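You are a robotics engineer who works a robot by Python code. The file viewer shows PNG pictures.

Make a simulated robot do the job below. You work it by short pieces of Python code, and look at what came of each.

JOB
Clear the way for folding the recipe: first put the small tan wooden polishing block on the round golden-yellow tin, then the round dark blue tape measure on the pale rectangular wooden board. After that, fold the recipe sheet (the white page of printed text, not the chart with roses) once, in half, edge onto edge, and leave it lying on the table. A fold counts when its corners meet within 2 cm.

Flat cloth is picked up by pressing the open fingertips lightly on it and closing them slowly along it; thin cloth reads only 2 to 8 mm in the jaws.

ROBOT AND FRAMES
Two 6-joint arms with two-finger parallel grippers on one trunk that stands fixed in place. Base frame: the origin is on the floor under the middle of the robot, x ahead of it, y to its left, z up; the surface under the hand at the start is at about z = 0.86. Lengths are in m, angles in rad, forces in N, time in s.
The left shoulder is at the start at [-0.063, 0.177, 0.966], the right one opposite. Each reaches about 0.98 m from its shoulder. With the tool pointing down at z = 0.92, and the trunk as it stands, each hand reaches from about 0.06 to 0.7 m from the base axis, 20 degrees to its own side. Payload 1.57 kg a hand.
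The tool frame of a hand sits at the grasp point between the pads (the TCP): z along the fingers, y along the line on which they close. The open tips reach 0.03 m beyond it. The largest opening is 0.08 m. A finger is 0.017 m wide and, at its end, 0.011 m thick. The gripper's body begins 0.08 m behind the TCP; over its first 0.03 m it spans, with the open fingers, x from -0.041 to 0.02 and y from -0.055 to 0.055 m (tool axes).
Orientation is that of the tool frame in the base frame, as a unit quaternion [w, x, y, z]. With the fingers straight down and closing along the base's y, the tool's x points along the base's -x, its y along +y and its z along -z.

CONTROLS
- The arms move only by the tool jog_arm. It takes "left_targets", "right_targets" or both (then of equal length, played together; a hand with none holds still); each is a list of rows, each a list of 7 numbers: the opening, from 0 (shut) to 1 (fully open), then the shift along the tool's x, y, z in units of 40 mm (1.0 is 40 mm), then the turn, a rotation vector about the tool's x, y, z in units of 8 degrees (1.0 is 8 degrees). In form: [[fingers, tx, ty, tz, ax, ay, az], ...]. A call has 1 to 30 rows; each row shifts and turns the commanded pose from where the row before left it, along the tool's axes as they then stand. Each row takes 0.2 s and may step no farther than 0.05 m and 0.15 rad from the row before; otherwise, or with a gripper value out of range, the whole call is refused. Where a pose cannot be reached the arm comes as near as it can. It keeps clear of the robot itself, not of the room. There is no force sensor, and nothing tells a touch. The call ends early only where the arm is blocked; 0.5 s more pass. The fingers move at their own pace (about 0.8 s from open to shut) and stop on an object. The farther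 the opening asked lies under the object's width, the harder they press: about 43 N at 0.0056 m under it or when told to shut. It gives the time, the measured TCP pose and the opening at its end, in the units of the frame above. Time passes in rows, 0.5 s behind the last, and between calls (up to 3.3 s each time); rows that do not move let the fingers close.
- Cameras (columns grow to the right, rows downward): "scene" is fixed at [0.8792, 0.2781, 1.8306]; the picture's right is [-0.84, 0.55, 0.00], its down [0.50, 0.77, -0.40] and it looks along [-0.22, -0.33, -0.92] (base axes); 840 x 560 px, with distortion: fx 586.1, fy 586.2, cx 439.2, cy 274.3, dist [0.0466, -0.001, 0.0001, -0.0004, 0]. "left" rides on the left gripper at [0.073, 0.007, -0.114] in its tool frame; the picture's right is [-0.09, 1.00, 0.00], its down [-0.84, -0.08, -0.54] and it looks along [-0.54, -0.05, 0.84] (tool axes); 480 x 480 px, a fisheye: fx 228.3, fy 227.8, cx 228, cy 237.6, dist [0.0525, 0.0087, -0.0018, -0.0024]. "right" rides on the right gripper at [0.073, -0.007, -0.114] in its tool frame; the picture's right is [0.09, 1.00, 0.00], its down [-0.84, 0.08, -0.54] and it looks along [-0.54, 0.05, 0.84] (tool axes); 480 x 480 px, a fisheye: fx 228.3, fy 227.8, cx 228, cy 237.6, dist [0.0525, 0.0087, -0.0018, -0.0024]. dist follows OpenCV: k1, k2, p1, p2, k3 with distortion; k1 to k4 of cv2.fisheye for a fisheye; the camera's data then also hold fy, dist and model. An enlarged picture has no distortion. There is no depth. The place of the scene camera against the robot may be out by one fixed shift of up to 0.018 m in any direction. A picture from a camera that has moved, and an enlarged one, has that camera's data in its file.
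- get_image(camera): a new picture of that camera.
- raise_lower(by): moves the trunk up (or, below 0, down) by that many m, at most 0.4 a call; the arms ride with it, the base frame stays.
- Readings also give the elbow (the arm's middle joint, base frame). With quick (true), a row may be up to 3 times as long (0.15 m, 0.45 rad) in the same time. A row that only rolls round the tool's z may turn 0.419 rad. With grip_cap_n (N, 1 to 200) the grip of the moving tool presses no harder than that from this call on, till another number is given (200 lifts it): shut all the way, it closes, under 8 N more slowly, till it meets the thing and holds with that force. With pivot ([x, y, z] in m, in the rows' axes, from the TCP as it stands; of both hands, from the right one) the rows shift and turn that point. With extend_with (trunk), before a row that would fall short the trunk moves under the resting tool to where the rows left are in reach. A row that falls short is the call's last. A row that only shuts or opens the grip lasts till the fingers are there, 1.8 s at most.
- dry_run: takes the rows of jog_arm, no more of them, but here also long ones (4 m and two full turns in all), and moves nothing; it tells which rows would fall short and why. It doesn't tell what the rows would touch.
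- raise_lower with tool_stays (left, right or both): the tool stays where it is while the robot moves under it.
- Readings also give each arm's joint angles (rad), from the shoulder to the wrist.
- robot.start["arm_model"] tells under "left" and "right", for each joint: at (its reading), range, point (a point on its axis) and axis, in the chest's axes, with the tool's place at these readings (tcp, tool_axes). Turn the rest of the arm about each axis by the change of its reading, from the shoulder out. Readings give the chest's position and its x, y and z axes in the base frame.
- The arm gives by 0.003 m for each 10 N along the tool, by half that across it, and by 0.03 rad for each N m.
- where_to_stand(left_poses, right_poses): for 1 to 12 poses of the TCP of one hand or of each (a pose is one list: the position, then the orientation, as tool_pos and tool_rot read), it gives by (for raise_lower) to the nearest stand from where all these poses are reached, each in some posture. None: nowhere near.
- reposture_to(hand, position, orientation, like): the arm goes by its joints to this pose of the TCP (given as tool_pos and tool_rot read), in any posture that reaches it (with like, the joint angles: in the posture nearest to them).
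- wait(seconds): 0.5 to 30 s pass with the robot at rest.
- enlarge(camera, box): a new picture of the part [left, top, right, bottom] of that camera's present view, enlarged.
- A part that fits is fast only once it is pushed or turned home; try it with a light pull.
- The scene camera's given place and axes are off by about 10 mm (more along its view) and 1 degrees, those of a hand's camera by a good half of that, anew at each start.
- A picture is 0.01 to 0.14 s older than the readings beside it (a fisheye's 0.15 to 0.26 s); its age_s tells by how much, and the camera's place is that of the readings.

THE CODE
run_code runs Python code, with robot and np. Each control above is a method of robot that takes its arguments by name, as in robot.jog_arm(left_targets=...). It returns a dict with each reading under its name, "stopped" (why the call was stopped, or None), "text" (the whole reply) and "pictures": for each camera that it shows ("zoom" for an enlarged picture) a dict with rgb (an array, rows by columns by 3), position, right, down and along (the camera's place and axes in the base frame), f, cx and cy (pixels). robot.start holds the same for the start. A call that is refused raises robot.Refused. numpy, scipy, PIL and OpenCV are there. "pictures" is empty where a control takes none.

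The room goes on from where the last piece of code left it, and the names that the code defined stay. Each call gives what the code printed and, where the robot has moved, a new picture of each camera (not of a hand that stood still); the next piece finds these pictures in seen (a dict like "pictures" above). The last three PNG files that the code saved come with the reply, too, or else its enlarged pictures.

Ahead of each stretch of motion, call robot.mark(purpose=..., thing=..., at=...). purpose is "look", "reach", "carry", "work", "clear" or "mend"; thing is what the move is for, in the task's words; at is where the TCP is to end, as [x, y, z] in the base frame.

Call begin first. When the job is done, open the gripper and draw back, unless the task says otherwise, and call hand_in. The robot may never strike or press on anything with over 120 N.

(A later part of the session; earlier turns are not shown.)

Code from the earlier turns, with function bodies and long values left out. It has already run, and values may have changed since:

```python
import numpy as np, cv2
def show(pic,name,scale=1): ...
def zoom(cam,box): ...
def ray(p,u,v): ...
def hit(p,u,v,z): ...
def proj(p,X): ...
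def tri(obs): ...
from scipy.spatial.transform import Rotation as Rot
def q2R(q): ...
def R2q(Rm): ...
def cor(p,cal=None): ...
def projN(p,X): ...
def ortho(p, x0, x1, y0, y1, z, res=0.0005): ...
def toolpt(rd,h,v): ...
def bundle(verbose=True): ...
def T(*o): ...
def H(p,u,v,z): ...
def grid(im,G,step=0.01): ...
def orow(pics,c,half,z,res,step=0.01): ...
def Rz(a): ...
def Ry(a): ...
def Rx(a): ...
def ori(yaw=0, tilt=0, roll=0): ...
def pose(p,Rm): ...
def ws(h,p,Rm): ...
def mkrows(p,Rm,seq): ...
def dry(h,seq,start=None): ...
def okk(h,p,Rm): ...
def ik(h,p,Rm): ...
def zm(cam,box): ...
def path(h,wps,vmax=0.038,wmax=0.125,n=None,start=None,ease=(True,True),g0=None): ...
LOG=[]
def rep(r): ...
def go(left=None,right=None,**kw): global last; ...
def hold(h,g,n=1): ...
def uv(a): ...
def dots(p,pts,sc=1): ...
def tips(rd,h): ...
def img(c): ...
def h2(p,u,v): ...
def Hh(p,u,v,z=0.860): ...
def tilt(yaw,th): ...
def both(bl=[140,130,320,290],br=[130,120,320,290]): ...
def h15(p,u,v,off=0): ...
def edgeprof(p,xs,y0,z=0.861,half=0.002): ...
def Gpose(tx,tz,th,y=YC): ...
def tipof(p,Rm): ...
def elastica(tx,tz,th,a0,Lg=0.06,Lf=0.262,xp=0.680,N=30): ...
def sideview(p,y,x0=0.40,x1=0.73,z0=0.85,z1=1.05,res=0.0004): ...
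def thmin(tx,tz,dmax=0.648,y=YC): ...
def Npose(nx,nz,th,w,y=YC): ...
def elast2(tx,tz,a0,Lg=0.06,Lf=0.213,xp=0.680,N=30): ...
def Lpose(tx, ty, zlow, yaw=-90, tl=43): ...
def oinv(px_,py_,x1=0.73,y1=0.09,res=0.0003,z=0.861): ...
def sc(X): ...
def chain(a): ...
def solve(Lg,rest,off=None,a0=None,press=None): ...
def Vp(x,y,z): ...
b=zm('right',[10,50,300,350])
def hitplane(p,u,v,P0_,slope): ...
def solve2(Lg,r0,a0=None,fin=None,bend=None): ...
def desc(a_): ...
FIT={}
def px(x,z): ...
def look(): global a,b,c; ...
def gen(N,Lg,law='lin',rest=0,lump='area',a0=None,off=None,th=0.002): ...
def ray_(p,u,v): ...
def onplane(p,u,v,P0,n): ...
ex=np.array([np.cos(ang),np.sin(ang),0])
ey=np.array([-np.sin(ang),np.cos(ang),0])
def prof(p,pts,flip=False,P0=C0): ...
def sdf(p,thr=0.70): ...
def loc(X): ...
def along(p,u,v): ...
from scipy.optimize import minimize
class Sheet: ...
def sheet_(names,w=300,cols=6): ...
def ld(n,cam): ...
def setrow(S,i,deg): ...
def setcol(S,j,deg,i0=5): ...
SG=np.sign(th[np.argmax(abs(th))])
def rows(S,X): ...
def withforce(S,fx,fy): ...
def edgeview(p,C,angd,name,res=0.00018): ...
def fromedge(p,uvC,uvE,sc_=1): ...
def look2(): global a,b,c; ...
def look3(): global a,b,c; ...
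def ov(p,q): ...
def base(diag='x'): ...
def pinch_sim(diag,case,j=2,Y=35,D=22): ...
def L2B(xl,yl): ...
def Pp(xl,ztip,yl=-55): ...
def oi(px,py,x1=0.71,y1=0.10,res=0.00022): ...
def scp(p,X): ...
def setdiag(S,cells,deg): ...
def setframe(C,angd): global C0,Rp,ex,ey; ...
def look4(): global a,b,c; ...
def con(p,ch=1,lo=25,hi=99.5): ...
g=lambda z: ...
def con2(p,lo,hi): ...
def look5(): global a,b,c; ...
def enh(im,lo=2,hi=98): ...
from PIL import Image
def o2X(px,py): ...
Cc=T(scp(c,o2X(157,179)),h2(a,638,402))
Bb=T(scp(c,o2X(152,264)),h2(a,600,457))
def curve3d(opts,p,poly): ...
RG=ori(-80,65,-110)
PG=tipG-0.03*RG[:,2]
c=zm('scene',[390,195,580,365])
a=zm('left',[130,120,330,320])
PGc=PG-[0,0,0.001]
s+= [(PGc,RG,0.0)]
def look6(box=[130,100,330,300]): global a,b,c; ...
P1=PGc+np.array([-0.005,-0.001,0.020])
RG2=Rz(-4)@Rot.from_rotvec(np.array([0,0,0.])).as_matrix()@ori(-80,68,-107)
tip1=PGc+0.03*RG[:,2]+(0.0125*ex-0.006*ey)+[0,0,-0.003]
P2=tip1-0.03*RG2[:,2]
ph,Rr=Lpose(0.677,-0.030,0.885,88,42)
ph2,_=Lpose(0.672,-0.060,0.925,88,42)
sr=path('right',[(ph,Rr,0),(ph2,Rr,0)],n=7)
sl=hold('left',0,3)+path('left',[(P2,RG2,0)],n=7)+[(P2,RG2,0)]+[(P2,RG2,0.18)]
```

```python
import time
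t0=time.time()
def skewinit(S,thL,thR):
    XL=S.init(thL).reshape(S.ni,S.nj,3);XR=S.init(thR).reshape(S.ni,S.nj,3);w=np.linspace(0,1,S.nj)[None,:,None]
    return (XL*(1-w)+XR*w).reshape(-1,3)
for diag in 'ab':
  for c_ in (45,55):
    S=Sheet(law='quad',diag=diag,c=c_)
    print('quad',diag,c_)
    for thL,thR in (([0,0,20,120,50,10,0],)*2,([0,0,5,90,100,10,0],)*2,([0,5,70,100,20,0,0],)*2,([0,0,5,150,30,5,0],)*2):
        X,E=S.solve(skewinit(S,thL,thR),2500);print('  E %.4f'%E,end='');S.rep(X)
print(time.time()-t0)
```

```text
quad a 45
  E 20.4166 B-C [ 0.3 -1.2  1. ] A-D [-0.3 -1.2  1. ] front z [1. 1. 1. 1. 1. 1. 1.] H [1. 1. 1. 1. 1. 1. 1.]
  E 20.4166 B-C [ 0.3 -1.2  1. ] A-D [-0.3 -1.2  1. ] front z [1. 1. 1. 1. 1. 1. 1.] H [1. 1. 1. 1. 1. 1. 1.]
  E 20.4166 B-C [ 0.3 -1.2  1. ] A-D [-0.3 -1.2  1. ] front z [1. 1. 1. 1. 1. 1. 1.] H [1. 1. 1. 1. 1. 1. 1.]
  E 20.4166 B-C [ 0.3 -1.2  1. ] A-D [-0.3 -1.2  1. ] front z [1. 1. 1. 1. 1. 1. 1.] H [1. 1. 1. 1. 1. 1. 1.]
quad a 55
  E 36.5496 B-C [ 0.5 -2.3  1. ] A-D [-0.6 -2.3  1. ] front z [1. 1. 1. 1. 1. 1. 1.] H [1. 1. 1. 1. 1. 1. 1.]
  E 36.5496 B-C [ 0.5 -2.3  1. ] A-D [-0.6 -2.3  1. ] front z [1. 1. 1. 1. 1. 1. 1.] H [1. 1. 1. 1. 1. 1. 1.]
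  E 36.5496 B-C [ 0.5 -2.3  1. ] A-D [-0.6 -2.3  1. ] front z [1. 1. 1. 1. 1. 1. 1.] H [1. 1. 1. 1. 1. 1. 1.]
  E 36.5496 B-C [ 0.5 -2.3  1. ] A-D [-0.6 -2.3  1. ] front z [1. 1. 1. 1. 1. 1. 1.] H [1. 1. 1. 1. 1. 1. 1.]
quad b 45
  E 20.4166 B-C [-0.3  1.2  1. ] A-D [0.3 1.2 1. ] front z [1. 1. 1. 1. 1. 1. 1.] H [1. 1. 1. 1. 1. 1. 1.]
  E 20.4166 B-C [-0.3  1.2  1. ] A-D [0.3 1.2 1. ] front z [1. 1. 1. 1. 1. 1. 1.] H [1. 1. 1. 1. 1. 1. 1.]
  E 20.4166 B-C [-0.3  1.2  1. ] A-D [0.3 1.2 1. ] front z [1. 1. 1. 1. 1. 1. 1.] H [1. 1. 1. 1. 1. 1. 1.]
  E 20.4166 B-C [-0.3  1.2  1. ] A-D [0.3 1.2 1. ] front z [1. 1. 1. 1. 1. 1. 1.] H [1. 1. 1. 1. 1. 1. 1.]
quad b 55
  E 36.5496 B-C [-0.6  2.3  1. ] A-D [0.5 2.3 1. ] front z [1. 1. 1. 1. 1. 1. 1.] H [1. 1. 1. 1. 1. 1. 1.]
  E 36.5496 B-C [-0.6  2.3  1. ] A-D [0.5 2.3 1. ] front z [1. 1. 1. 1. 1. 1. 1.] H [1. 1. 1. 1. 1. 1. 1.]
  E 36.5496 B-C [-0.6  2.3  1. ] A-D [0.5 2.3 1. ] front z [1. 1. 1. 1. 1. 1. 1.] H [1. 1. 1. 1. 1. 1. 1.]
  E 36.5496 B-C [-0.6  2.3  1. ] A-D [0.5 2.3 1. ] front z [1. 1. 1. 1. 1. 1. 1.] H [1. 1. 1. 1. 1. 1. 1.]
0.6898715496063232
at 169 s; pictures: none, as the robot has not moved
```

```python
for i,r in enumerate(LOG):
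    def d(h):
        p=np.array(r[h+'_tool_pos']);R=q2R(r[h+'_tool_rot']);tip=p+0.03*R[:,2]
        return '%s tip(%.3f %.3f %.3f) z(%.1f %.1f %.1f) w%.3f'%(h[0],*tip,*R[:,2],r[h+'_width'])
    print(i,'%.1f'%r['clock'],d('left'),'|',d('right'),list(r['pictures']))
```

```text
0 3.1 l tip(0.664 0.039 0.928) z(0.5 -0.6 -0.6) w0.080 | r tip(0.516 -0.180 1.093) z(0.0 -0.0 -1.0) w0.080 []
1 6.3 l tip(0.682 0.017 0.876) z(0.5 -0.6 -0.6) w0.059 | r tip(0.516 -0.180 1.093) z(0.0 -0.0 -1.0) w0.080 []
2 7.7 l tip(0.682 0.016 0.916) z(0.5 -0.6 -0.6) w0.059 | r tip(0.516 -0.180 1.093) z(0.0 -0.0 -1.0) w0.080 []
3 10.5 l tip(0.863 0.224 0.896) z(0.8 0.0 -0.6) w0.059 | r tip(0.516 -0.180 1.093) z(0.0 -0.0 -1.0) w0.080 []
4 11.0 l tip(0.863 0.224 0.896) z(0.8 0.0 -0.6) w0.059 | r tip(0.517 -0.178 1.092) z(0.0 -0.0 -1.0) w0.080 []
5 11.8 l tip(0.864 0.224 0.893) z(0.8 -0.0 -0.6) w0.080 | r tip(0.517 -0.178 1.092) z(0.0 -0.0 -1.0) w0.080 []
6 16.1 l tip(0.471 0.045 0.916) z(0.0 0.0 -1.0) w0.040 | r tip(0.513 -0.172 0.912) z(0.1 0.6 -0.8) w0.080 []
7 18.4 l tip(0.471 0.045 0.916) z(0.0 0.0 -1.0) w0.040 | r tip(0.514 -0.160 0.870) z(0.1 0.6 -0.8) w0.070 []
8 22.0 l tip(0.471 0.045 0.916) z(0.0 0.0 -1.0) w0.040 | r tip(0.831 -0.111 0.889) z(0.6 0.0 -0.8) w0.070 []
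9 22.4 l tip(0.471 0.045 0.916) z(0.0 0.0 -1.0) w0.040 | r tip(0.830 -0.111 0.889) z(0.6 0.0 -0.8) w0.070 []
10 23.1 l tip(0.471 0.045 0.916) z(0.0 0.0 -1.0) w0.040 | r tip(0.830 -0.110 0.888) z(0.6 0.0 -0.8) w0.080 []
11 27.3 l tip(0.471 0.045 0.916) z(0.0 0.0 -1.0) w0.040 | r tip(0.482 -0.121 0.914) z(-0.0 -0.0 -1.0) w0.040 []
12 29.1 l tip(0.507 0.047 0.862) z(0.0 0.0 -1.0) w0.040 | r tip(0.518 -0.118 0.861) z(-0.0 -0.0 -1.0) w0.040 []
13 31.1 l tip(0.456 0.043 0.861) z(0.0 0.0 -1.0) w0.040 | r tip(0.458 -0.122 0.861) z(0.0 0.0 -1.0) w0.040 []
14 32.1 l tip(0.456 0.043 0.879) z(0.0 0.0 -1.0) w0.040 | r tip(0.458 -0.123 0.879) z(0.0 0.0 -1.0) w0.040 []
15 35.6 l tip(0.687 0.018 0.866) z(0.1 -0.7 -0.7) w0.000 | r tip(0.418 -0.038 0.862) z(0.9 0.0 -0.5) w0.040 []
16 38.0 l tip(0.686 0.017 0.866) z(0.1 -0.7 -0.7) w0.000 | r tip(0.420 -0.038 0.867) z(0.9 0.0 -0.5) w0.002 []
17 40.4 l tip(0.687 0.018 0.866) z(0.1 -0.7 -0.7) w0.000 | r tip(0.469 -0.039 0.959) z(0.4 -0.0 -0.9) w0.002 []
18 43.6 l tip(0.687 0.018 0.866) z(0.1 -0.7 -0.7) w0.000 | r tip(0.638 -0.039 0.931) z(0.1 0.0 -1.0) w0.002 []
19 45.4 l tip(0.687 0.018 0.866) z(0.1 -0.7 -0.7) w0.000 | r tip(0.660 -0.039 0.927) z(0.2 0.0 -1.0) w0.068 []
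20 48.0 l tip(0.564 0.075 0.921) z(0.0 -0.7 -0.7) w0.000 | r tip(0.664 -0.040 0.891) z(0.2 0.0 -1.0) w0.080 []
21 50.0 l tip(0.564 0.075 0.921) z(0.0 -0.7 -0.7) w0.000 | r tip(0.647 -0.035 0.883) z(0.2 0.0 -1.0) w0.080 []
22 52.3 l tip(0.557 0.014 0.881) z(0.0 -0.7 -0.7) w0.000 | r tip(0.639 -0.033 0.882) z(0.2 0.0 -1.0) w0.080 []
23 53.7 l tip(0.555 0.013 0.867) z(0.0 -0.7 -0.7) w0.000 | r tip(0.638 -0.037 0.878) z(0.2 0.0 -1.0) w0.080 []
24 56.7 l tip(0.554 0.014 0.866) z(0.0 -0.7 -0.7) w0.000 | r tip(0.554 -0.101 0.861) z(0.0 0.0 -1.0) w0.000 []
25 59.8 l tip(0.551 0.026 0.905) z(0.0 -0.7 -0.7) w0.027 | r tip(0.551 -0.101 0.899) z(0.0 0.0 -1.0) w0.024 []
26 62.4 l tip(0.551 -0.019 0.867) z(0.0 -0.7 -0.7) w0.000 | r tip(0.548 -0.066 0.861) z(0.0 -0.0 -1.0) w0.000 []
27 70.3 l tip(0.553 -0.018 0.911) z(0.0 -0.7 -0.7) w0.000 | r tip(0.550 -0.068 0.905) z(0.0 0.0 -1.0) w0.000 []
28 73.6 l tip(0.594 0.094 0.936) z(0.0 -0.7 -0.7) w0.080 | r tip(0.619 -0.041 0.876) z(0.0 0.0 -1.0) w0.000 []
29 75.5 l tip(0.594 0.094 0.936) z(0.0 -0.7 -0.7) w0.080 | r tip(0.615 -0.040 0.922) z(0.0 0.0 -1.0) w0.000 []
30 81.1 l tip(0.594 0.094 0.937) z(0.0 -0.7 -0.7) w0.080 | r tip(0.608 -0.008 0.870) z(0.0 0.0 -1.0) w0.000 []
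31 84.4 l tip(0.511 -0.012 0.867) z(0.0 -0.7 -0.7) w0.000 | r tip(0.589 -0.007 0.869) z(0.0 0.0 -1.0) w0.000 []
32 87.5 l tip(0.511 -0.012 0.867) z(0.0 -0.7 -0.7) w0.000 | r tip(0.591 -0.011 0.915) z(0.0 0.0 -1.0) w0.000 []
33 90.3 l tip(0.600 0.110 0.939) z(-0.0 -0.7 -0.7) w0.080 | r tip(0.652 -0.157 0.867) z(0.0 0.0 -1.0) w0.000 []
34 91.8 l tip(0.600 0.109 0.939) z(-0.0 -0.7 -0.7) w0.080 | r tip(0.650 -0.148 0.866) z(0.0 0.0 -1.0) w0.000 []
35 93.8 l tip(0.600 0.109 0.939) z(-0.0 -0.7 -0.7) w0.080 | r tip(0.651 -0.162 0.868) z(0.0 0.0 -1.0) w0.000 []
36 108.8 l tip(0.600 0.109 0.939) z(-0.0 -0.7 -0.7) w0.080 | r tip(0.579 0.007 0.887) z(-0.0 0.0 -1.0) w0.080 []
37 111.5 l tip(0.600 0.109 0.939) z(-0.0 -0.7 -0.7) w0.080 | r tip(0.562 0.004 0.861) z(-0.0 0.0 -1.0) w0.080 []
38 113.8 l tip(0.600 0.109 0.939) z(-0.0 -0.7 -0.7) w0.080 | r tip(0.551 0.004 0.862) z(0.0 0.0 -1.0) w0.059 []
39 116.8 l tip(0.600 0.109 0.939) z(-0.0 -0.7 -0.7) w0.080 | r tip(0.570 0.005 0.915) z(-0.0 0.0 -1.0) w0.080 []
40 123.2 l tip(0.600 0.109 0.939) z(-0.0 -0.7 -0.7) w0.080 | r tip(0.578 0.002 0.864) z(-0.0 0.0 -1.0) w0.080 []
41 125.3 l tip(0.600 0.109 0.939) z(-0.0 -0.7 -0.7) w0.080 | r tip(0.589 -0.008 0.865) z(-0.0 0.0 -1.0) w0.080 []
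42 130.3 l tip(0.622 0.100 0.889) z(0.0 -0.7 -0.7) w0.000 | r tip(0.671 -0.009 0.890) z(0.0 0.7 -0.7) w0.000 []
43 131.9 l tip(0.617 0.084 0.871) z(0.1 -0.7 -0.7) w0.000 | r tip(0.674 -0.006 0.867) z(0.0 0.7 -0.7) w0.000 []
44 133.8 l tip(0.619 0.068 0.870) z(0.1 -0.7 -0.7) w0.000 | r tip(0.674 -0.006 0.867) z(0.0 0.7 -0.7) w0.000 []
45 135.6 l tip(0.627 0.058 0.871) z(0.1 -0.7 -0.7) w0.000 | r tip(0.674 -0.006 0.867) z(0.0 0.7 -0.7) w0.000 []
46 138.4 l tip(0.626 0.054 0.868) z(0.1 -0.7 -0.7) w0.000 | r tip(0.660 0.004 0.871) z(0.0 0.7 -0.7) w0.000 []
47 140.8 l tip(0.626 0.054 0.868) z(0.1 -0.7 -0.7) w0.000 | r tip(0.675 -0.005 0.870) z(0.0 0.7 -0.7) w0.000 []
48 145.7 l tip(0.539 0.008 0.891) z(0.1 -0.7 -0.7) w0.000 | r tip(0.676 -0.006 0.869) z(0.0 0.7 -0.7) w0.000 []
49 151.7 l tip(0.599 0.049 0.866) z(0.1 -0.7 -0.7) w0.000 | r tip(0.651 0.000 0.874) z(0.0 0.7 -0.7) w0.000 []
50 153.1 l tip(0.599 0.049 0.866) z(0.1 -0.7 -0.7) w0.000 | r tip(0.657 -0.027 0.905) z(0.0 0.7 -0.7) w0.000 []
51 156.1 l tip(0.600 0.119 0.924) z(-0.0 -0.7 -0.7) w0.000 | r tip(0.657 -0.027 0.905) z(0.0 0.7 -0.7) w0.000 []
52 160.2 l tip(0.612 0.083 0.897) z(0.2 -0.9 -0.4) w0.020 | r tip(0.675 -0.006 0.867) z(0.0 0.7 -0.7) w0.000 []
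53 163.7 l tip(0.616 0.051 0.888) z(0.2 -0.9 -0.4) w0.002 | r tip(0.676 -0.006 0.867) z(0.0 0.7 -0.7) w0.000 []
54 165.4 l tip(0.612 0.049 0.908) z(0.2 -0.9 -0.4) w0.002 | r tip(0.676 -0.006 0.867) z(0.0 0.7 -0.7) w0.000 []
55 168.3 l tip(0.630 0.047 0.886) z(0.1 -0.9 -0.4) w0.015 | r tip(0.672 -0.053 0.930) z(0.0 0.7 -0.7) w0.000 []
at 169 s; pictures: none, as the robot has not moved
```

```python
def relax(S,X,mu=3.0,it=400,tol=2e-4):
    old=S.extra
    for k in range(it):
        X0=X.copy()
        def ex_(Y,X0=X0):
            e=.5*mu*((Y-X0)**2).sum();g=mu*(Y-X0)
            if old: e2,g2=old(Y);e+=e2;g=g+g2
            return e,g
        S.extra=ex_
        X=minimize(S.f,X.ravel(),jac=True,method='L-BFGS-B',options=dict(maxiter=60,ftol=1e-13,gtol=1e-5,maxcor=20)).x.reshape(-1,3)
        if np.abs(X-X0).max()<tol: break
    S.extra=old;return X,S.f(X.ravel())[0]
print(FIT if 'FIT' in globals() else None, SG)
t0=time.time()
for law,cs in (('lin',(40,50,60)),('quad',(55,65,75))):
  for c_ in cs:
    S=Sheet(law=law,diag='a',c=c_,ks=1000)
    print(law,c_)
    for th_ in ([0,0,20,110,55,10,0],[0,0,5,90,95,10,0],[0,10,70,85,35,0,0]):
        X,E=relax(S,S.init(th_),it=60);print('  E %.3f'%E,rows(S,X),end='');S.rep(X)
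print(time.time()-t0)
```

```text
{0.05: array([ 0.    ,  0.    ,  0.    , 21.5178, 27.2484,  4.2429, 64.6448, -1.8059,  0.    ,  0.    ,  0.    ,  0.    ,  0.    ]), 0.06: array([ 0.    ,  0.    ,  0.    , 20.8187, 19.1302,  9.0554, 75.6924, -0.109 ,  0.    ,  0.    ,  0.    ,  0.    ,  0.    ]), 0.065: array([ 0.    ,  0.    ,  0.    , 17.9013, 20.0586, 12.341 , 79.4344,  0.7935,  0.    ,  0.    ,  0.    ,  0.    ,  0.    ])} 1.0
lin 40
  E 28.289 [ -0.  -0.  19. 117.  46.  -3. -16.] B-C [  7.2 -25.    1. ] A-D [-27.2 -22.1   1. ] front z [1. 1. 1. 1. 1. 1. 1.] H [29. 28. 30. 32. 32. 33. 32.]
  E 28.294 [ -0.  -0.   6.  88.  75.  11. -12.] B-C [ -8.1 -41.5   1. ] A-D [-71.7 -31.7   1. ] front z [1. 1. 1. 1. 1. 1. 1.] H [28. 34. 36. 37. 37. 34. 33.]
  E 28.490 [ -0.  -0.  33. 109.  35.  -8. -17.] B-C [ 21.5 -36.7   1. ] A-D [-25.7 -30.9   1. ] front z [1. 1. 1. 1. 1. 1. 1.] H [40. 35. 31. 32. 32. 31. 30.]
lin 50
  E 43.259 [-0. -0. 13. 66. 69. 25.  3.] B-C [-11.4 -51.8   0.9] A-D [-88.5 -36.9   1.1] front z [1. 1. 1. 1. 1. 1. 1.] H [49. 48. 46. 43. 41. 41. 39.]
  E 43.191 [-0. -0.  8. 58. 75. 31.  6.] B-C [-23.7 -47.6   0.9] A-D [-97.6 -33.9   1.5] front z [1. 1. 1. 1. 1. 1. 1.] H [49. 48. 44. 42. 42. 41. 39.]
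  E 43.624 [-0.  1. 28. 80. 50. 13. -3.] B-C [ 13.8 -53.3   0.9] A-D [-58.3 -40.1   1. ] front z [1. 1. 1. 1. 1. 1. 1.] H [45. 47. 47. 46. 44. 41. 38.]
lin 60
  E 62.080 [-0.  2. 26. 65. 53. 23.  6.] B-C [  4.  -58.5   0.9] A-D [-72.6 -43.5   7.3] front z [1. 1. 2. 3. 5. 6. 7.] H [59. 57. 55. 52. 48. 47. 46.]
  E 61.853 [-0. -0. 10. 52. 63. 32. 10.] B-C [-31.4 -54.1   3. ] A-D [-101.1  -39.5   31.5] front z [ 3. 10. 16. 22. 26. 30. 31.] H [55. 52. 54. 54. 54. 52. 49.]
  E 62.224 [-0.  6. 39. 67. 42. 16.  3.] B-C [ 26.4 -62.7   0.9] A-D [-52.8 -46.7   1.1] front z [1. 1. 1. 1. 1. 1. 1.] H [58. 57. 56. 54. 51. 47. 43.]
quad 55
  E 37.053 [ -0.  -0.   0. 178.   1.   0.  -0.] B-C [ 0.1 -0.7  1. ] A-D [-0.2 -0.7  1. ] front z [1. 1. 1. 1. 1. 1. 1.] H [1. 1. 1. 1. 1. 1. 1.]
  E 37.053 [ -0.  -0.   0. 178.   1.   0.  -0.] B-C [ 0.1 -0.7  1. ] A-D [-0.2 -0.7  1. ] front z [1. 1. 1. 1. 1. 1. 1.] H [1. 1. 1. 1. 1. 1. 1.]
  E 37.053 [ -0.  -0.   0. 178.   1.   0.  -0.] B-C [ 0.1 -0.7  1. ] A-D [-0.2 -0.7  1. ] front z [1. 1. 1. 1. 1. 1. 1.] H [1. 1. 1. 1. 1. 1. 1.]
quad 65
  E 60.610 [ -0.  -0.   0. 178.   1.   0.  -0.] B-C [ 0.2 -1.1  1. ] A-D [-0.3 -1.1  1. ] front z [1. 1. 1. 1. 1. 1. 1.] H [1. 1. 1. 1. 1. 1. 1.]
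  E 60.610 [ -0.  -0.   0. 178.   1.   0.  -0.] B-C [ 0.2 -1.1  1. ] A-D [-0.3 -1.1  1. ] front z [1. 1. 1. 1. 1. 1. 1.] H [1. 1. 1. 1. 1. 1. 1.]
  E 60.610 [ -0.  -0.   0. 178.   1.   0.  -0.] B-C [ 0.2 -1.1  1. ] A-D [-0.3 -1.1  1. ] front z [1. 1. 1. 1. 1. 1. 1.] H [1. 1. 1. 1. 1. 1. 1.]
quad 75
  E 7.872 [-0. -0.  0.  2.  4.  5.  3.] B-C [-290.2   -1.8   40.7] A-D [-295.    -0.5   18.6] front z [41. 36. 31. 27. 24. 21. 19.] H [41. 36. 31. 27. 24. 21. 19.]
  E 0.515 [-0. -0.  0.  1. -1. -0.  0.] B-C [-297.   -0.    1.] A-D [-297.   -0.    1.] front z [1. 1. 1. 1. 1. 1. 1.] H [1. 1. 1. 1. 1. 1. 1.]
  E 92.796 [ 0. 12. 47. 63. 34. 14.  4.] B-C [ 33.4 -58.6   1. ] A-D [-30.3 -47.9  14.8] front z [ 1.  4.  7. 10. 12. 14. 15.] H [62. 62. 61. 59. 57. 54. 51.]
13.599853992462158
at 169 s; pictures: none, as the robot has not moved
```

```python
setframe((0.661,0.068),7.4)
dout=np.array([-0.11,0.975,0.2]);dout/=np.linalg.norm(dout)
P3=P2+0.048*dout
sl=path('left',[(P2+0.012*dout-[0,0,0.001],RG2,0.25),(P3,RG2,0.3)],n=7)
X=L2B(-117,-28);print(X)
ph,Rr=Lpose(X[0],X[1],0.925,97,20)
pm,Rm_=Lpose(0.61,-0.02,0.935,92,32)
print(ik('right',ph,Rr))
sr=path('right',[(pm,Rm_,0),(ph,Rr,0)])
robot.mark(purpose='mend',thing='recipe sheet',at=ph.tolist())
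go(left=sl,right=sr)
look6([150,110,330,290])
```

```text
[0.5486 0.0252]
[-0.212  0.549  0.     1.569  0.319  1.392 -1.538  0.576]
left [0.6214 0.1213 0.9066] err mm [-0.6  0.9  1.5] rot deg [ 0.07 -0.02  0.27] w 0.0237
right [0.5499 0.0229 0.956 ] err mm [ 1.  -0.  -0.1] rot deg [0.14 0.16 0.1 ] w 0.0002
stopped: None clock 170.5 chest [-0.0933, -0.0007, 0.9708]
at 170 s; pictures: scene, right, left, s.png, a.png, b.png
```

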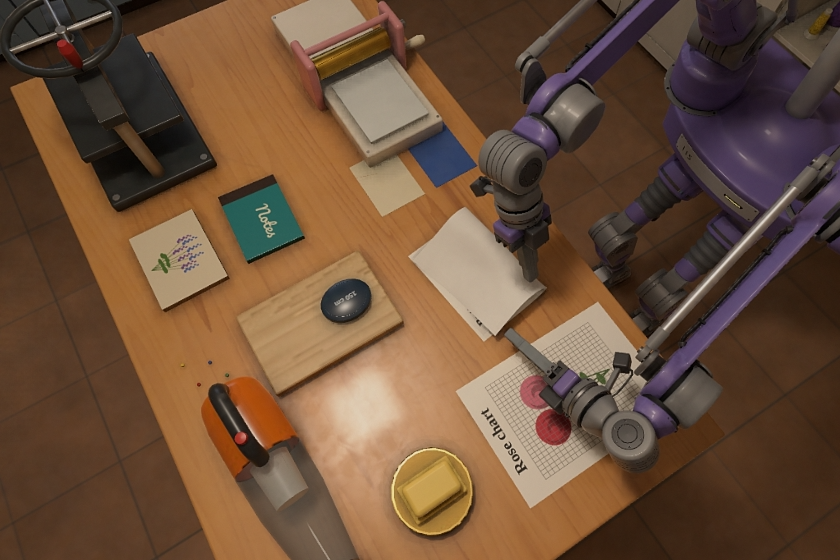

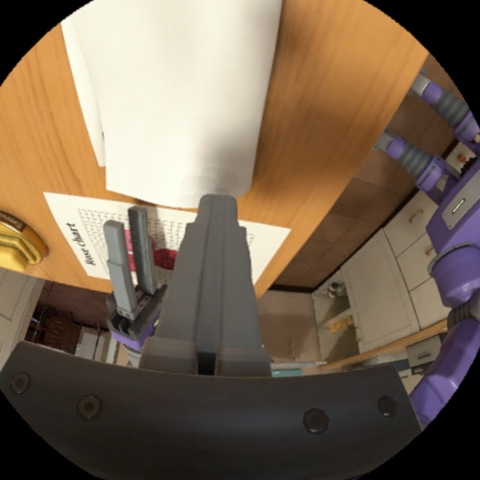

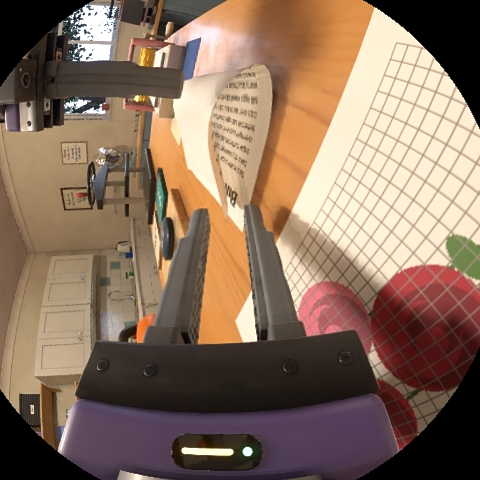

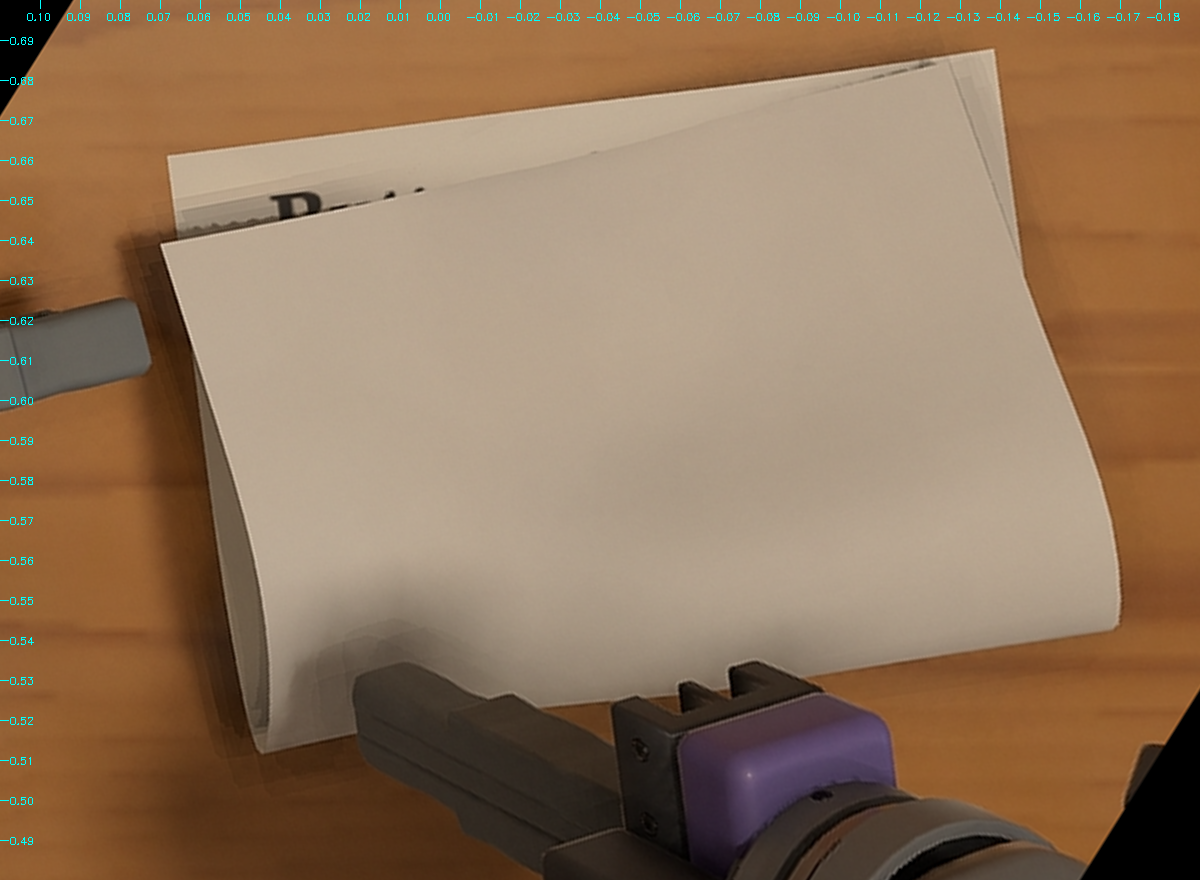

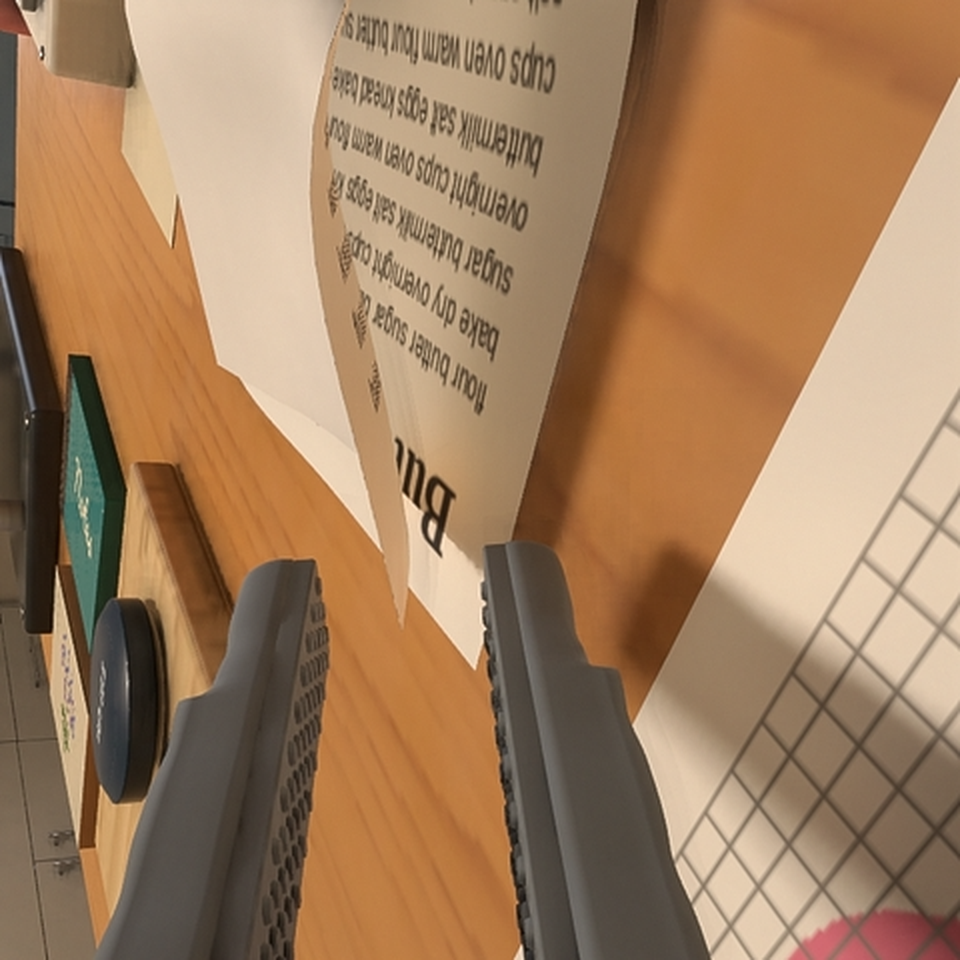

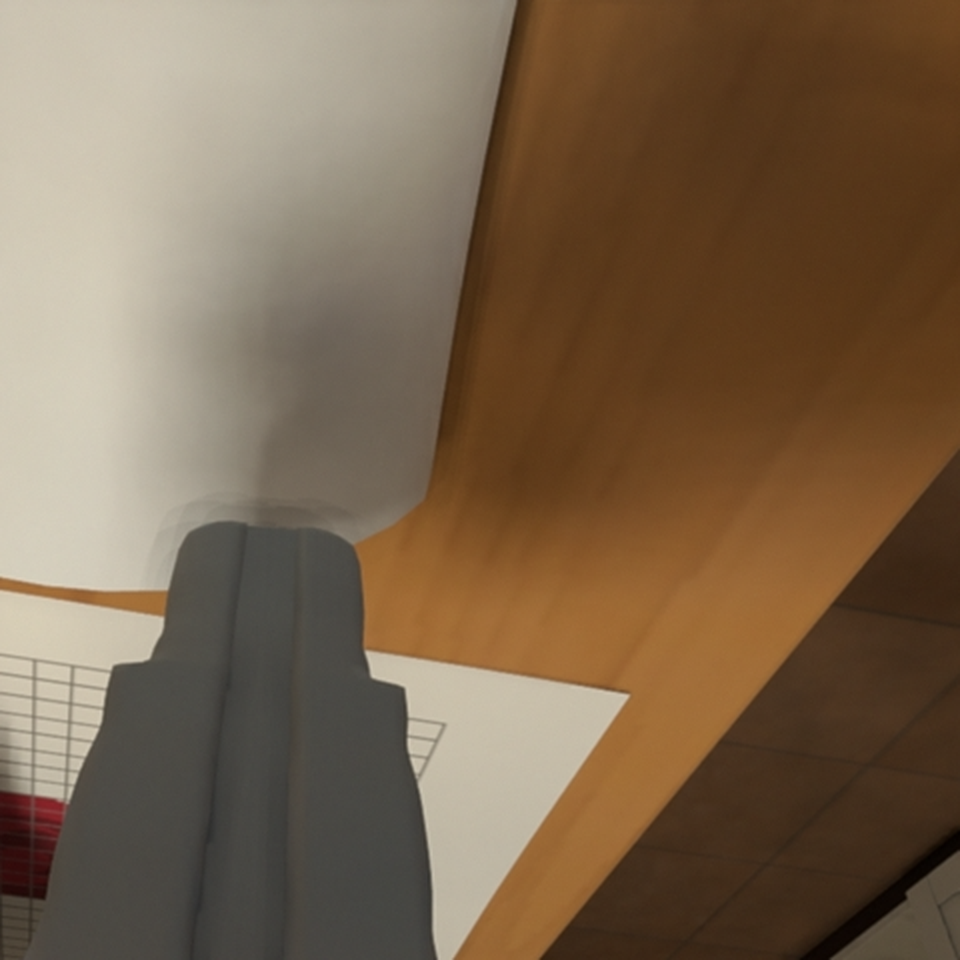

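```python
def BC(oB,aB,oC,aC):
    global Bb,Cc
    Bb,e1=T(scp(c,o2X(*oB)),h2(a,*aB));Cc,e2=T(scp(c,o2X(*oC)),h2(a,*aC));d=(Bb-Cc)*1000
    print('B',Bb.round(4),'C',Cc.round(4),'B-C loc',np.round([d@ex,d@ey,d[2]],1),'dist %.1f'%np.linalg.norm(d),np.round(e1+e2,4))
BC((161,243),(402,629),(167,156),(476,668))
base2=dict(a=a,c=c,w=zm('left',[140,40,340,260]))
X1=L2B(-115,-28)
pA,_=Lpose(X[0],X[1],0.900,97,20);pB,_=Lpose(X1[0],X1[1],0.8615,97,20)
robot.mark(purpose='work',thing='recipe sheet',at=pB.tolist())
go(right=path('right',[(pA,Rr,0),(pB,Rr,0)],n=10)+[(pB,Rr,0)]*2)
def look7():
    global a,b,c,w
    c=zm('scene',[390,195,580,365]);show(grid(*ortho(c,0.48,0.70,-0.19,0.11,0.861,0.00025)),'s.png')
    a=zm('left',[150,110,330,290]);show(a,'a.png',2);w=zm('left',[140,40,340,260]);show(w,'w.png',2)
look7()
```

```text
B [0.6455 0.0752 0.8838] C [0.6613 0.0687 0.8606] B-C loc [-14.8   8.6  23.2] dist 28.8 [0.0007 0.0007 0.0006 0.0006]
left [0.6215 0.1209 0.9065] err mm [-0.5  0.5  1.4] rot deg [ 0.13 -0.09  0.15] w 0.0237
right [0.5516 0.0232 0.894 ] err mm [0.8 0.  1.4] rot deg [0.14 0.16 0.1 ] w 0.0002
stopped: None clock 173.0 chest [-0.0933, -0.0007, 0.9708]
at 173 s; pictures: scene, right, s.png, a.png, w.png
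```

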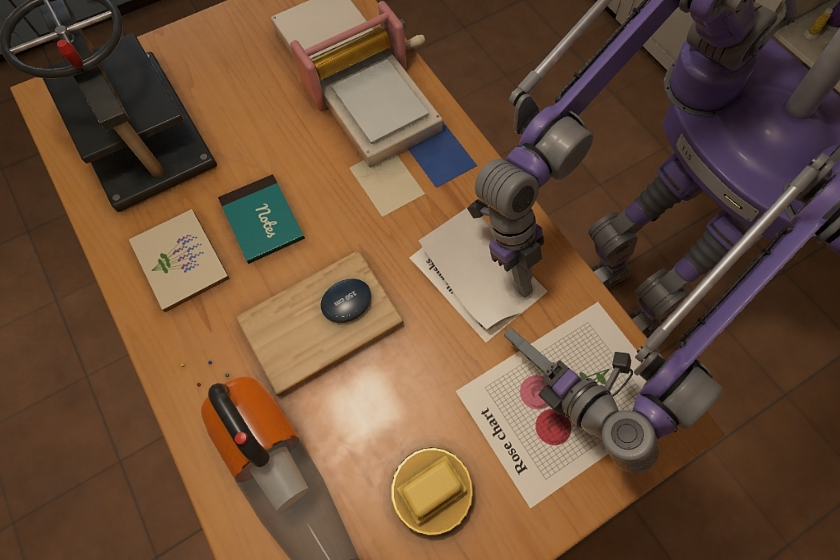

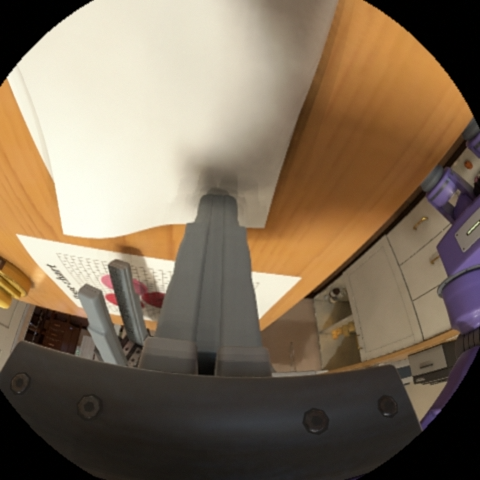

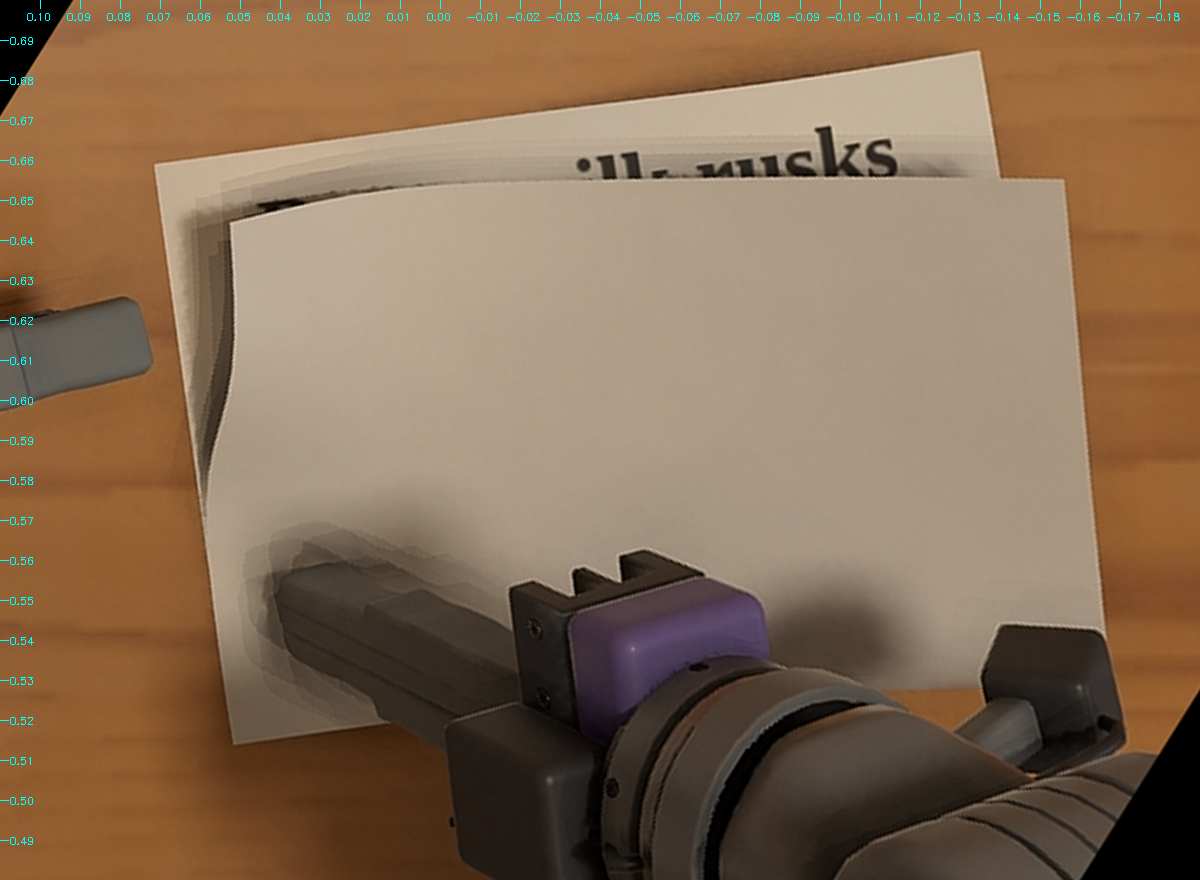

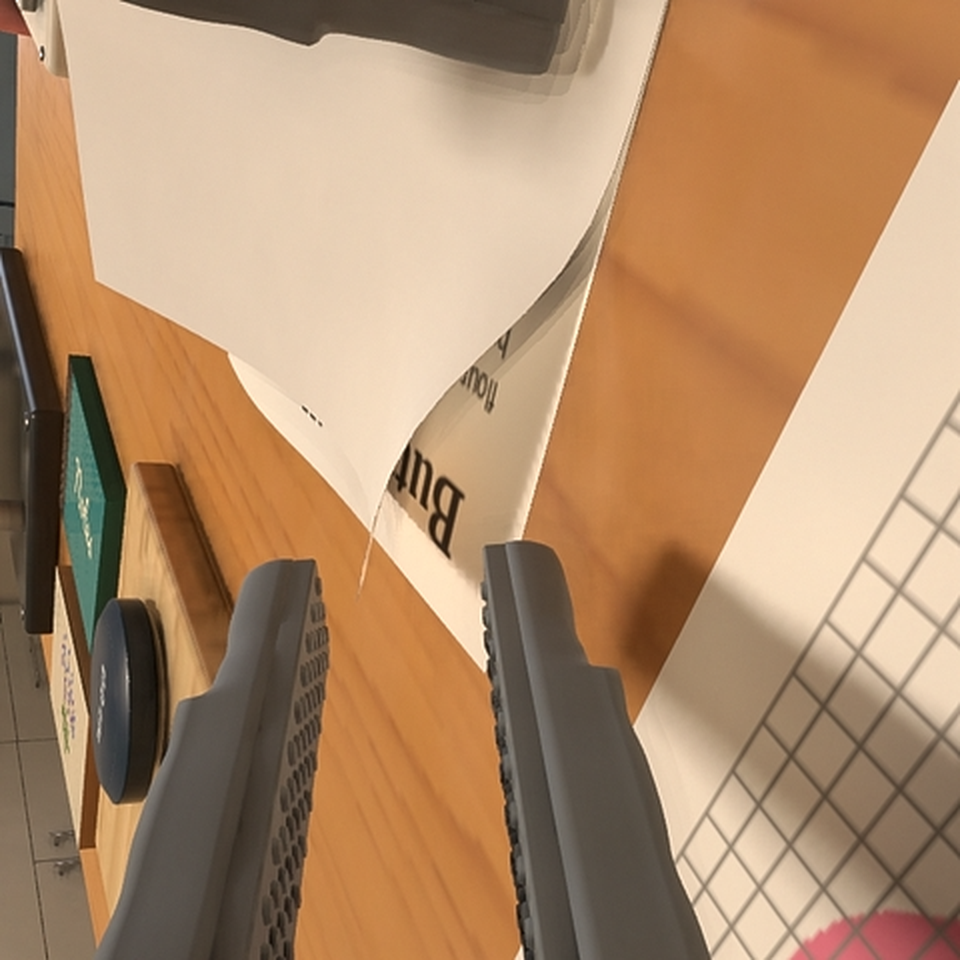

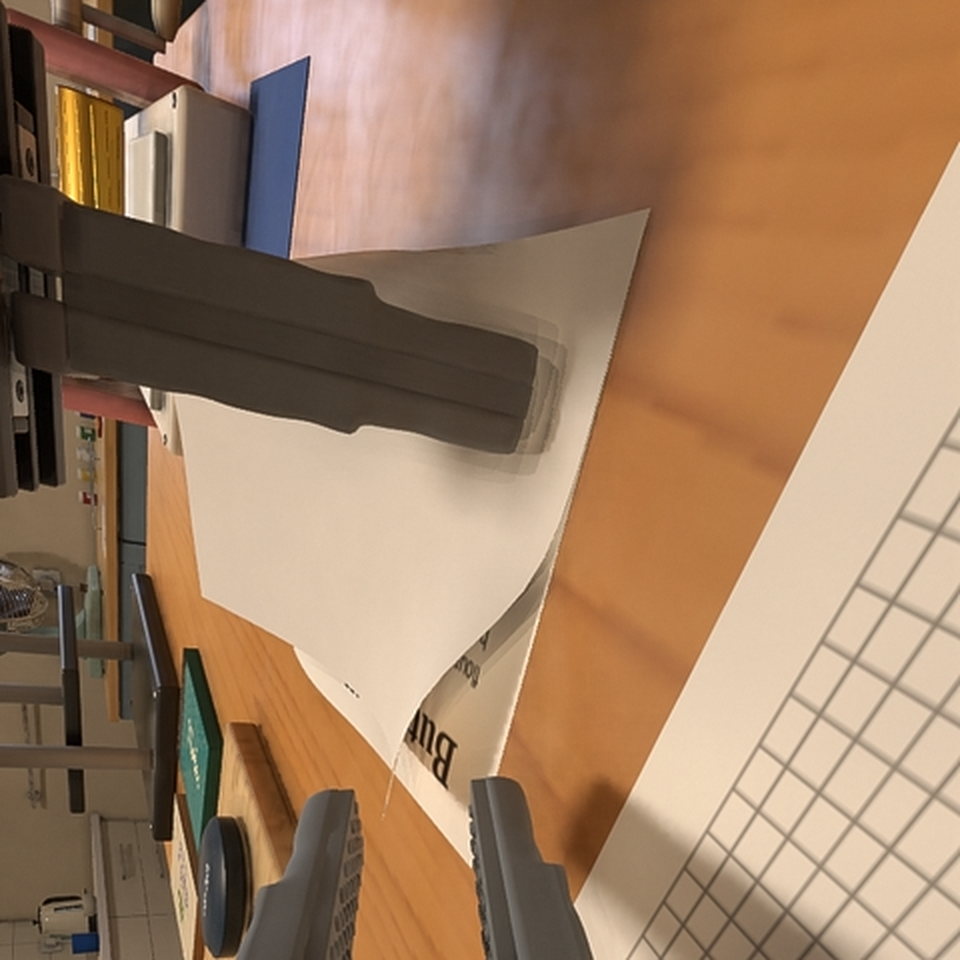

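```python
held2=dict(a=a,c=c,w=w)
pU,_=Lpose(X1[0]-0.001,X1[1],0.925,97,20)
robot.mark(purpose='clear',thing='recipe sheet',at=pU.tolist())
go(right=path('right',[(pU,Rr,0)],n=9))
look7()
```

```text
left [0.6215 0.1209 0.9065] err mm [-0.5  0.5  1.4] rot deg [ 0.13 -0.09  0.15] w 0.0237
right [0.5494 0.0239 0.9548] err mm [-0.4  0.7 -1.3] rot deg [0.14 0.16 0.1 ] w 0.0002
stopped: None clock 175.4 chest [-0.0933, -0.0007, 0.9708]
at 175 s; pictures: scene, right, s.png, a.png, w.png
```

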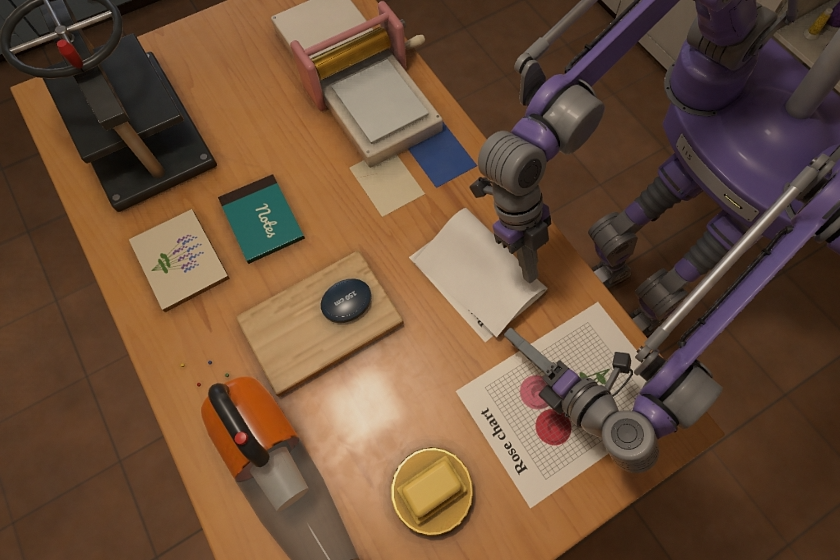

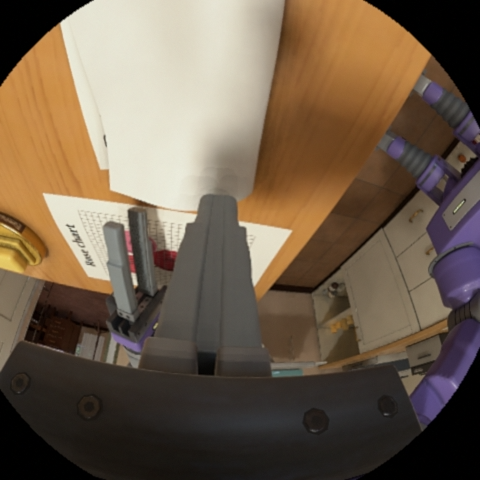

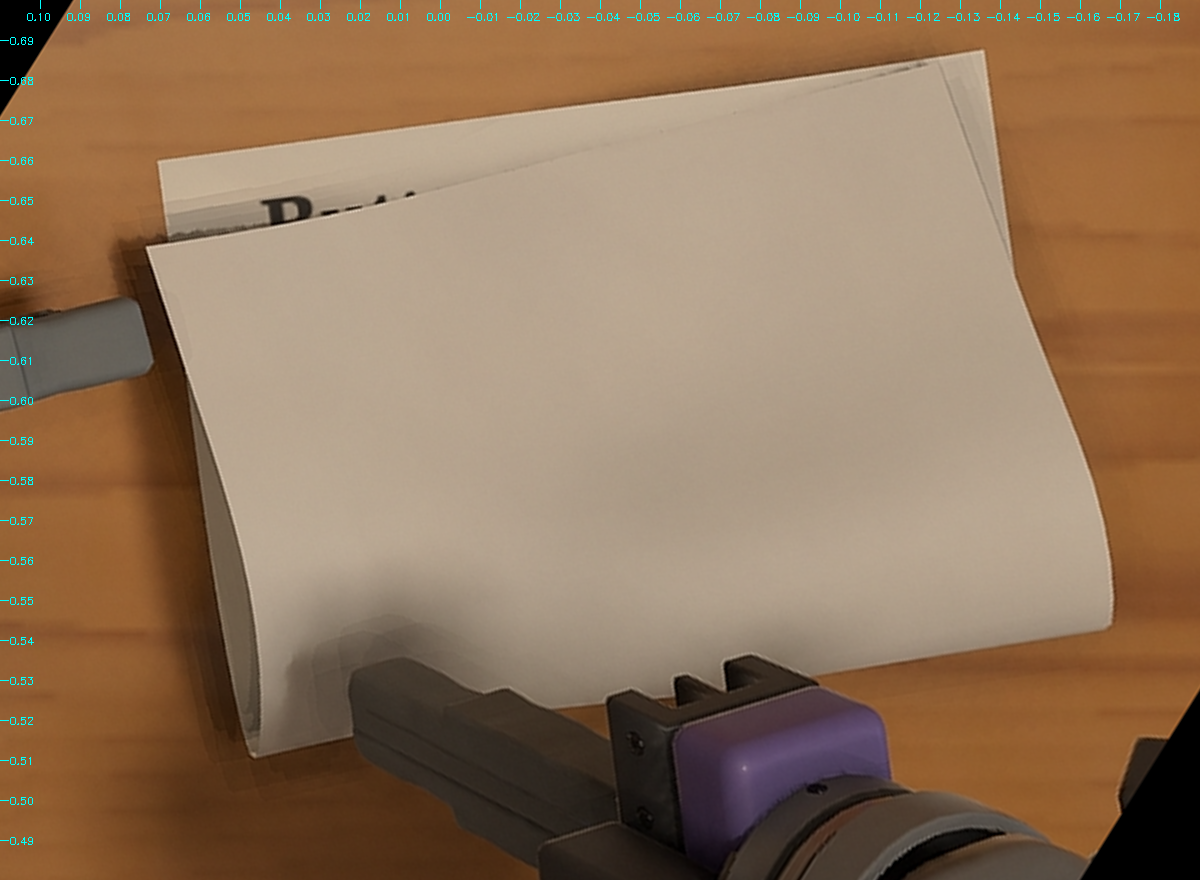

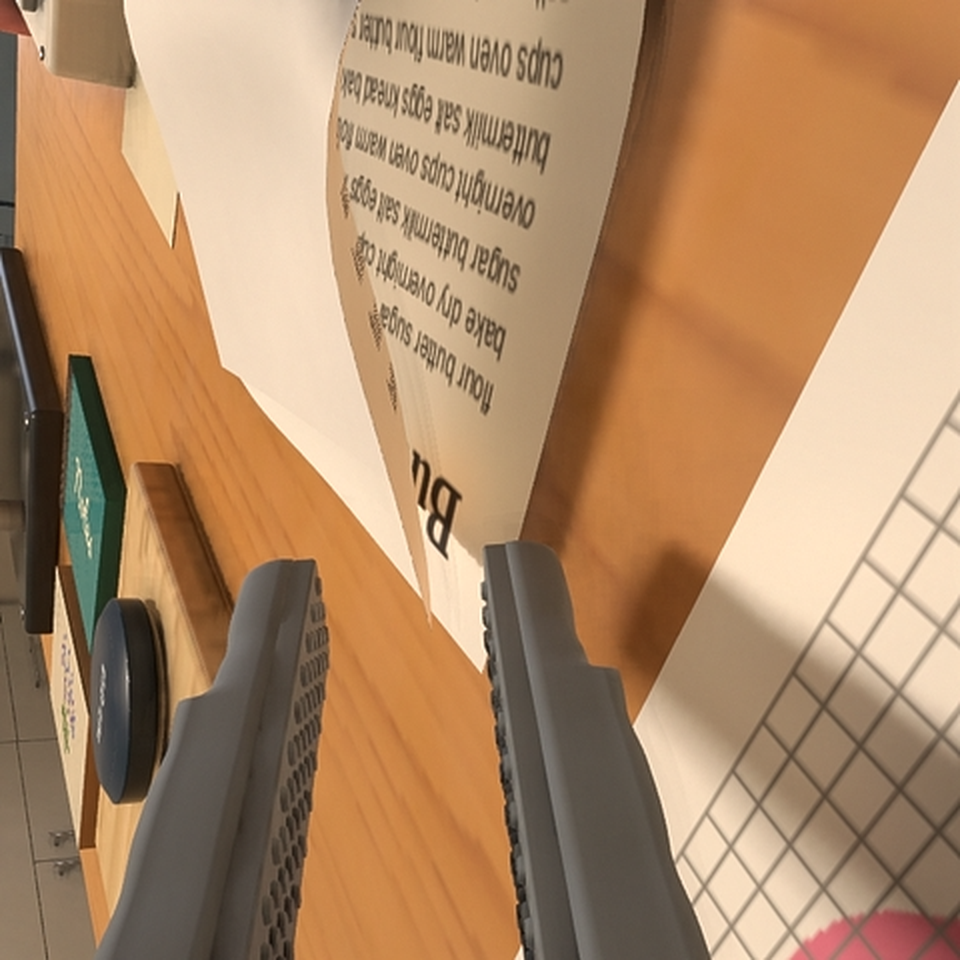

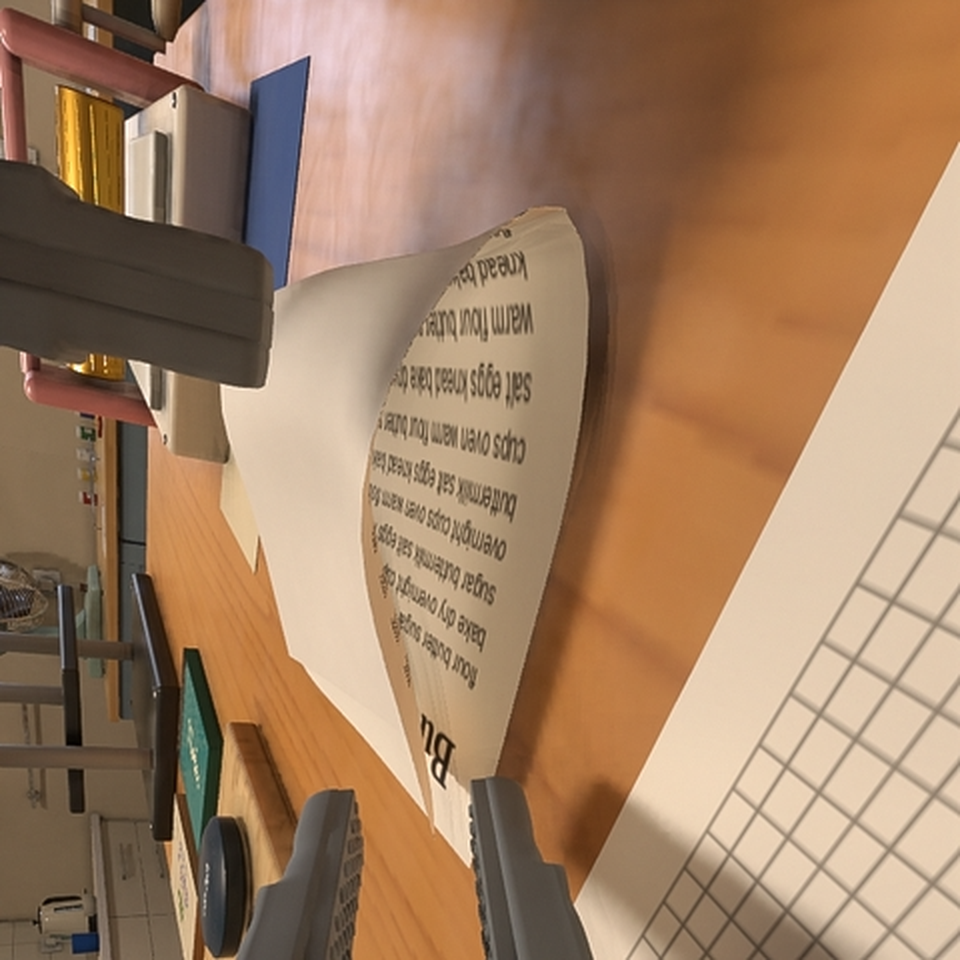

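```python
BC((147,246),(432,627),(158,161),(486,675))
st9=dict(a=a,c=c,w=w)
setframe((0.660,0.0708),7.6)
ims=[edgeview(p,np.array([0.660,0.0708,0.8608]),7.6,n) for p,n in((base2['w'],'before'),(held2['w'],'held'),(w,'after'))]
Image.fromarray(np.vstack(ims)).save('ev.png')
```

```text
B [0.6435 0.0775 0.8792] C [0.6602 0.0712 0.86  ] B-C loc [-15.8   8.4  19.2] dist 26.3 [0.0005 0.0005 0.0011 0.0011]
at 175 s; pictures: ev.png
```

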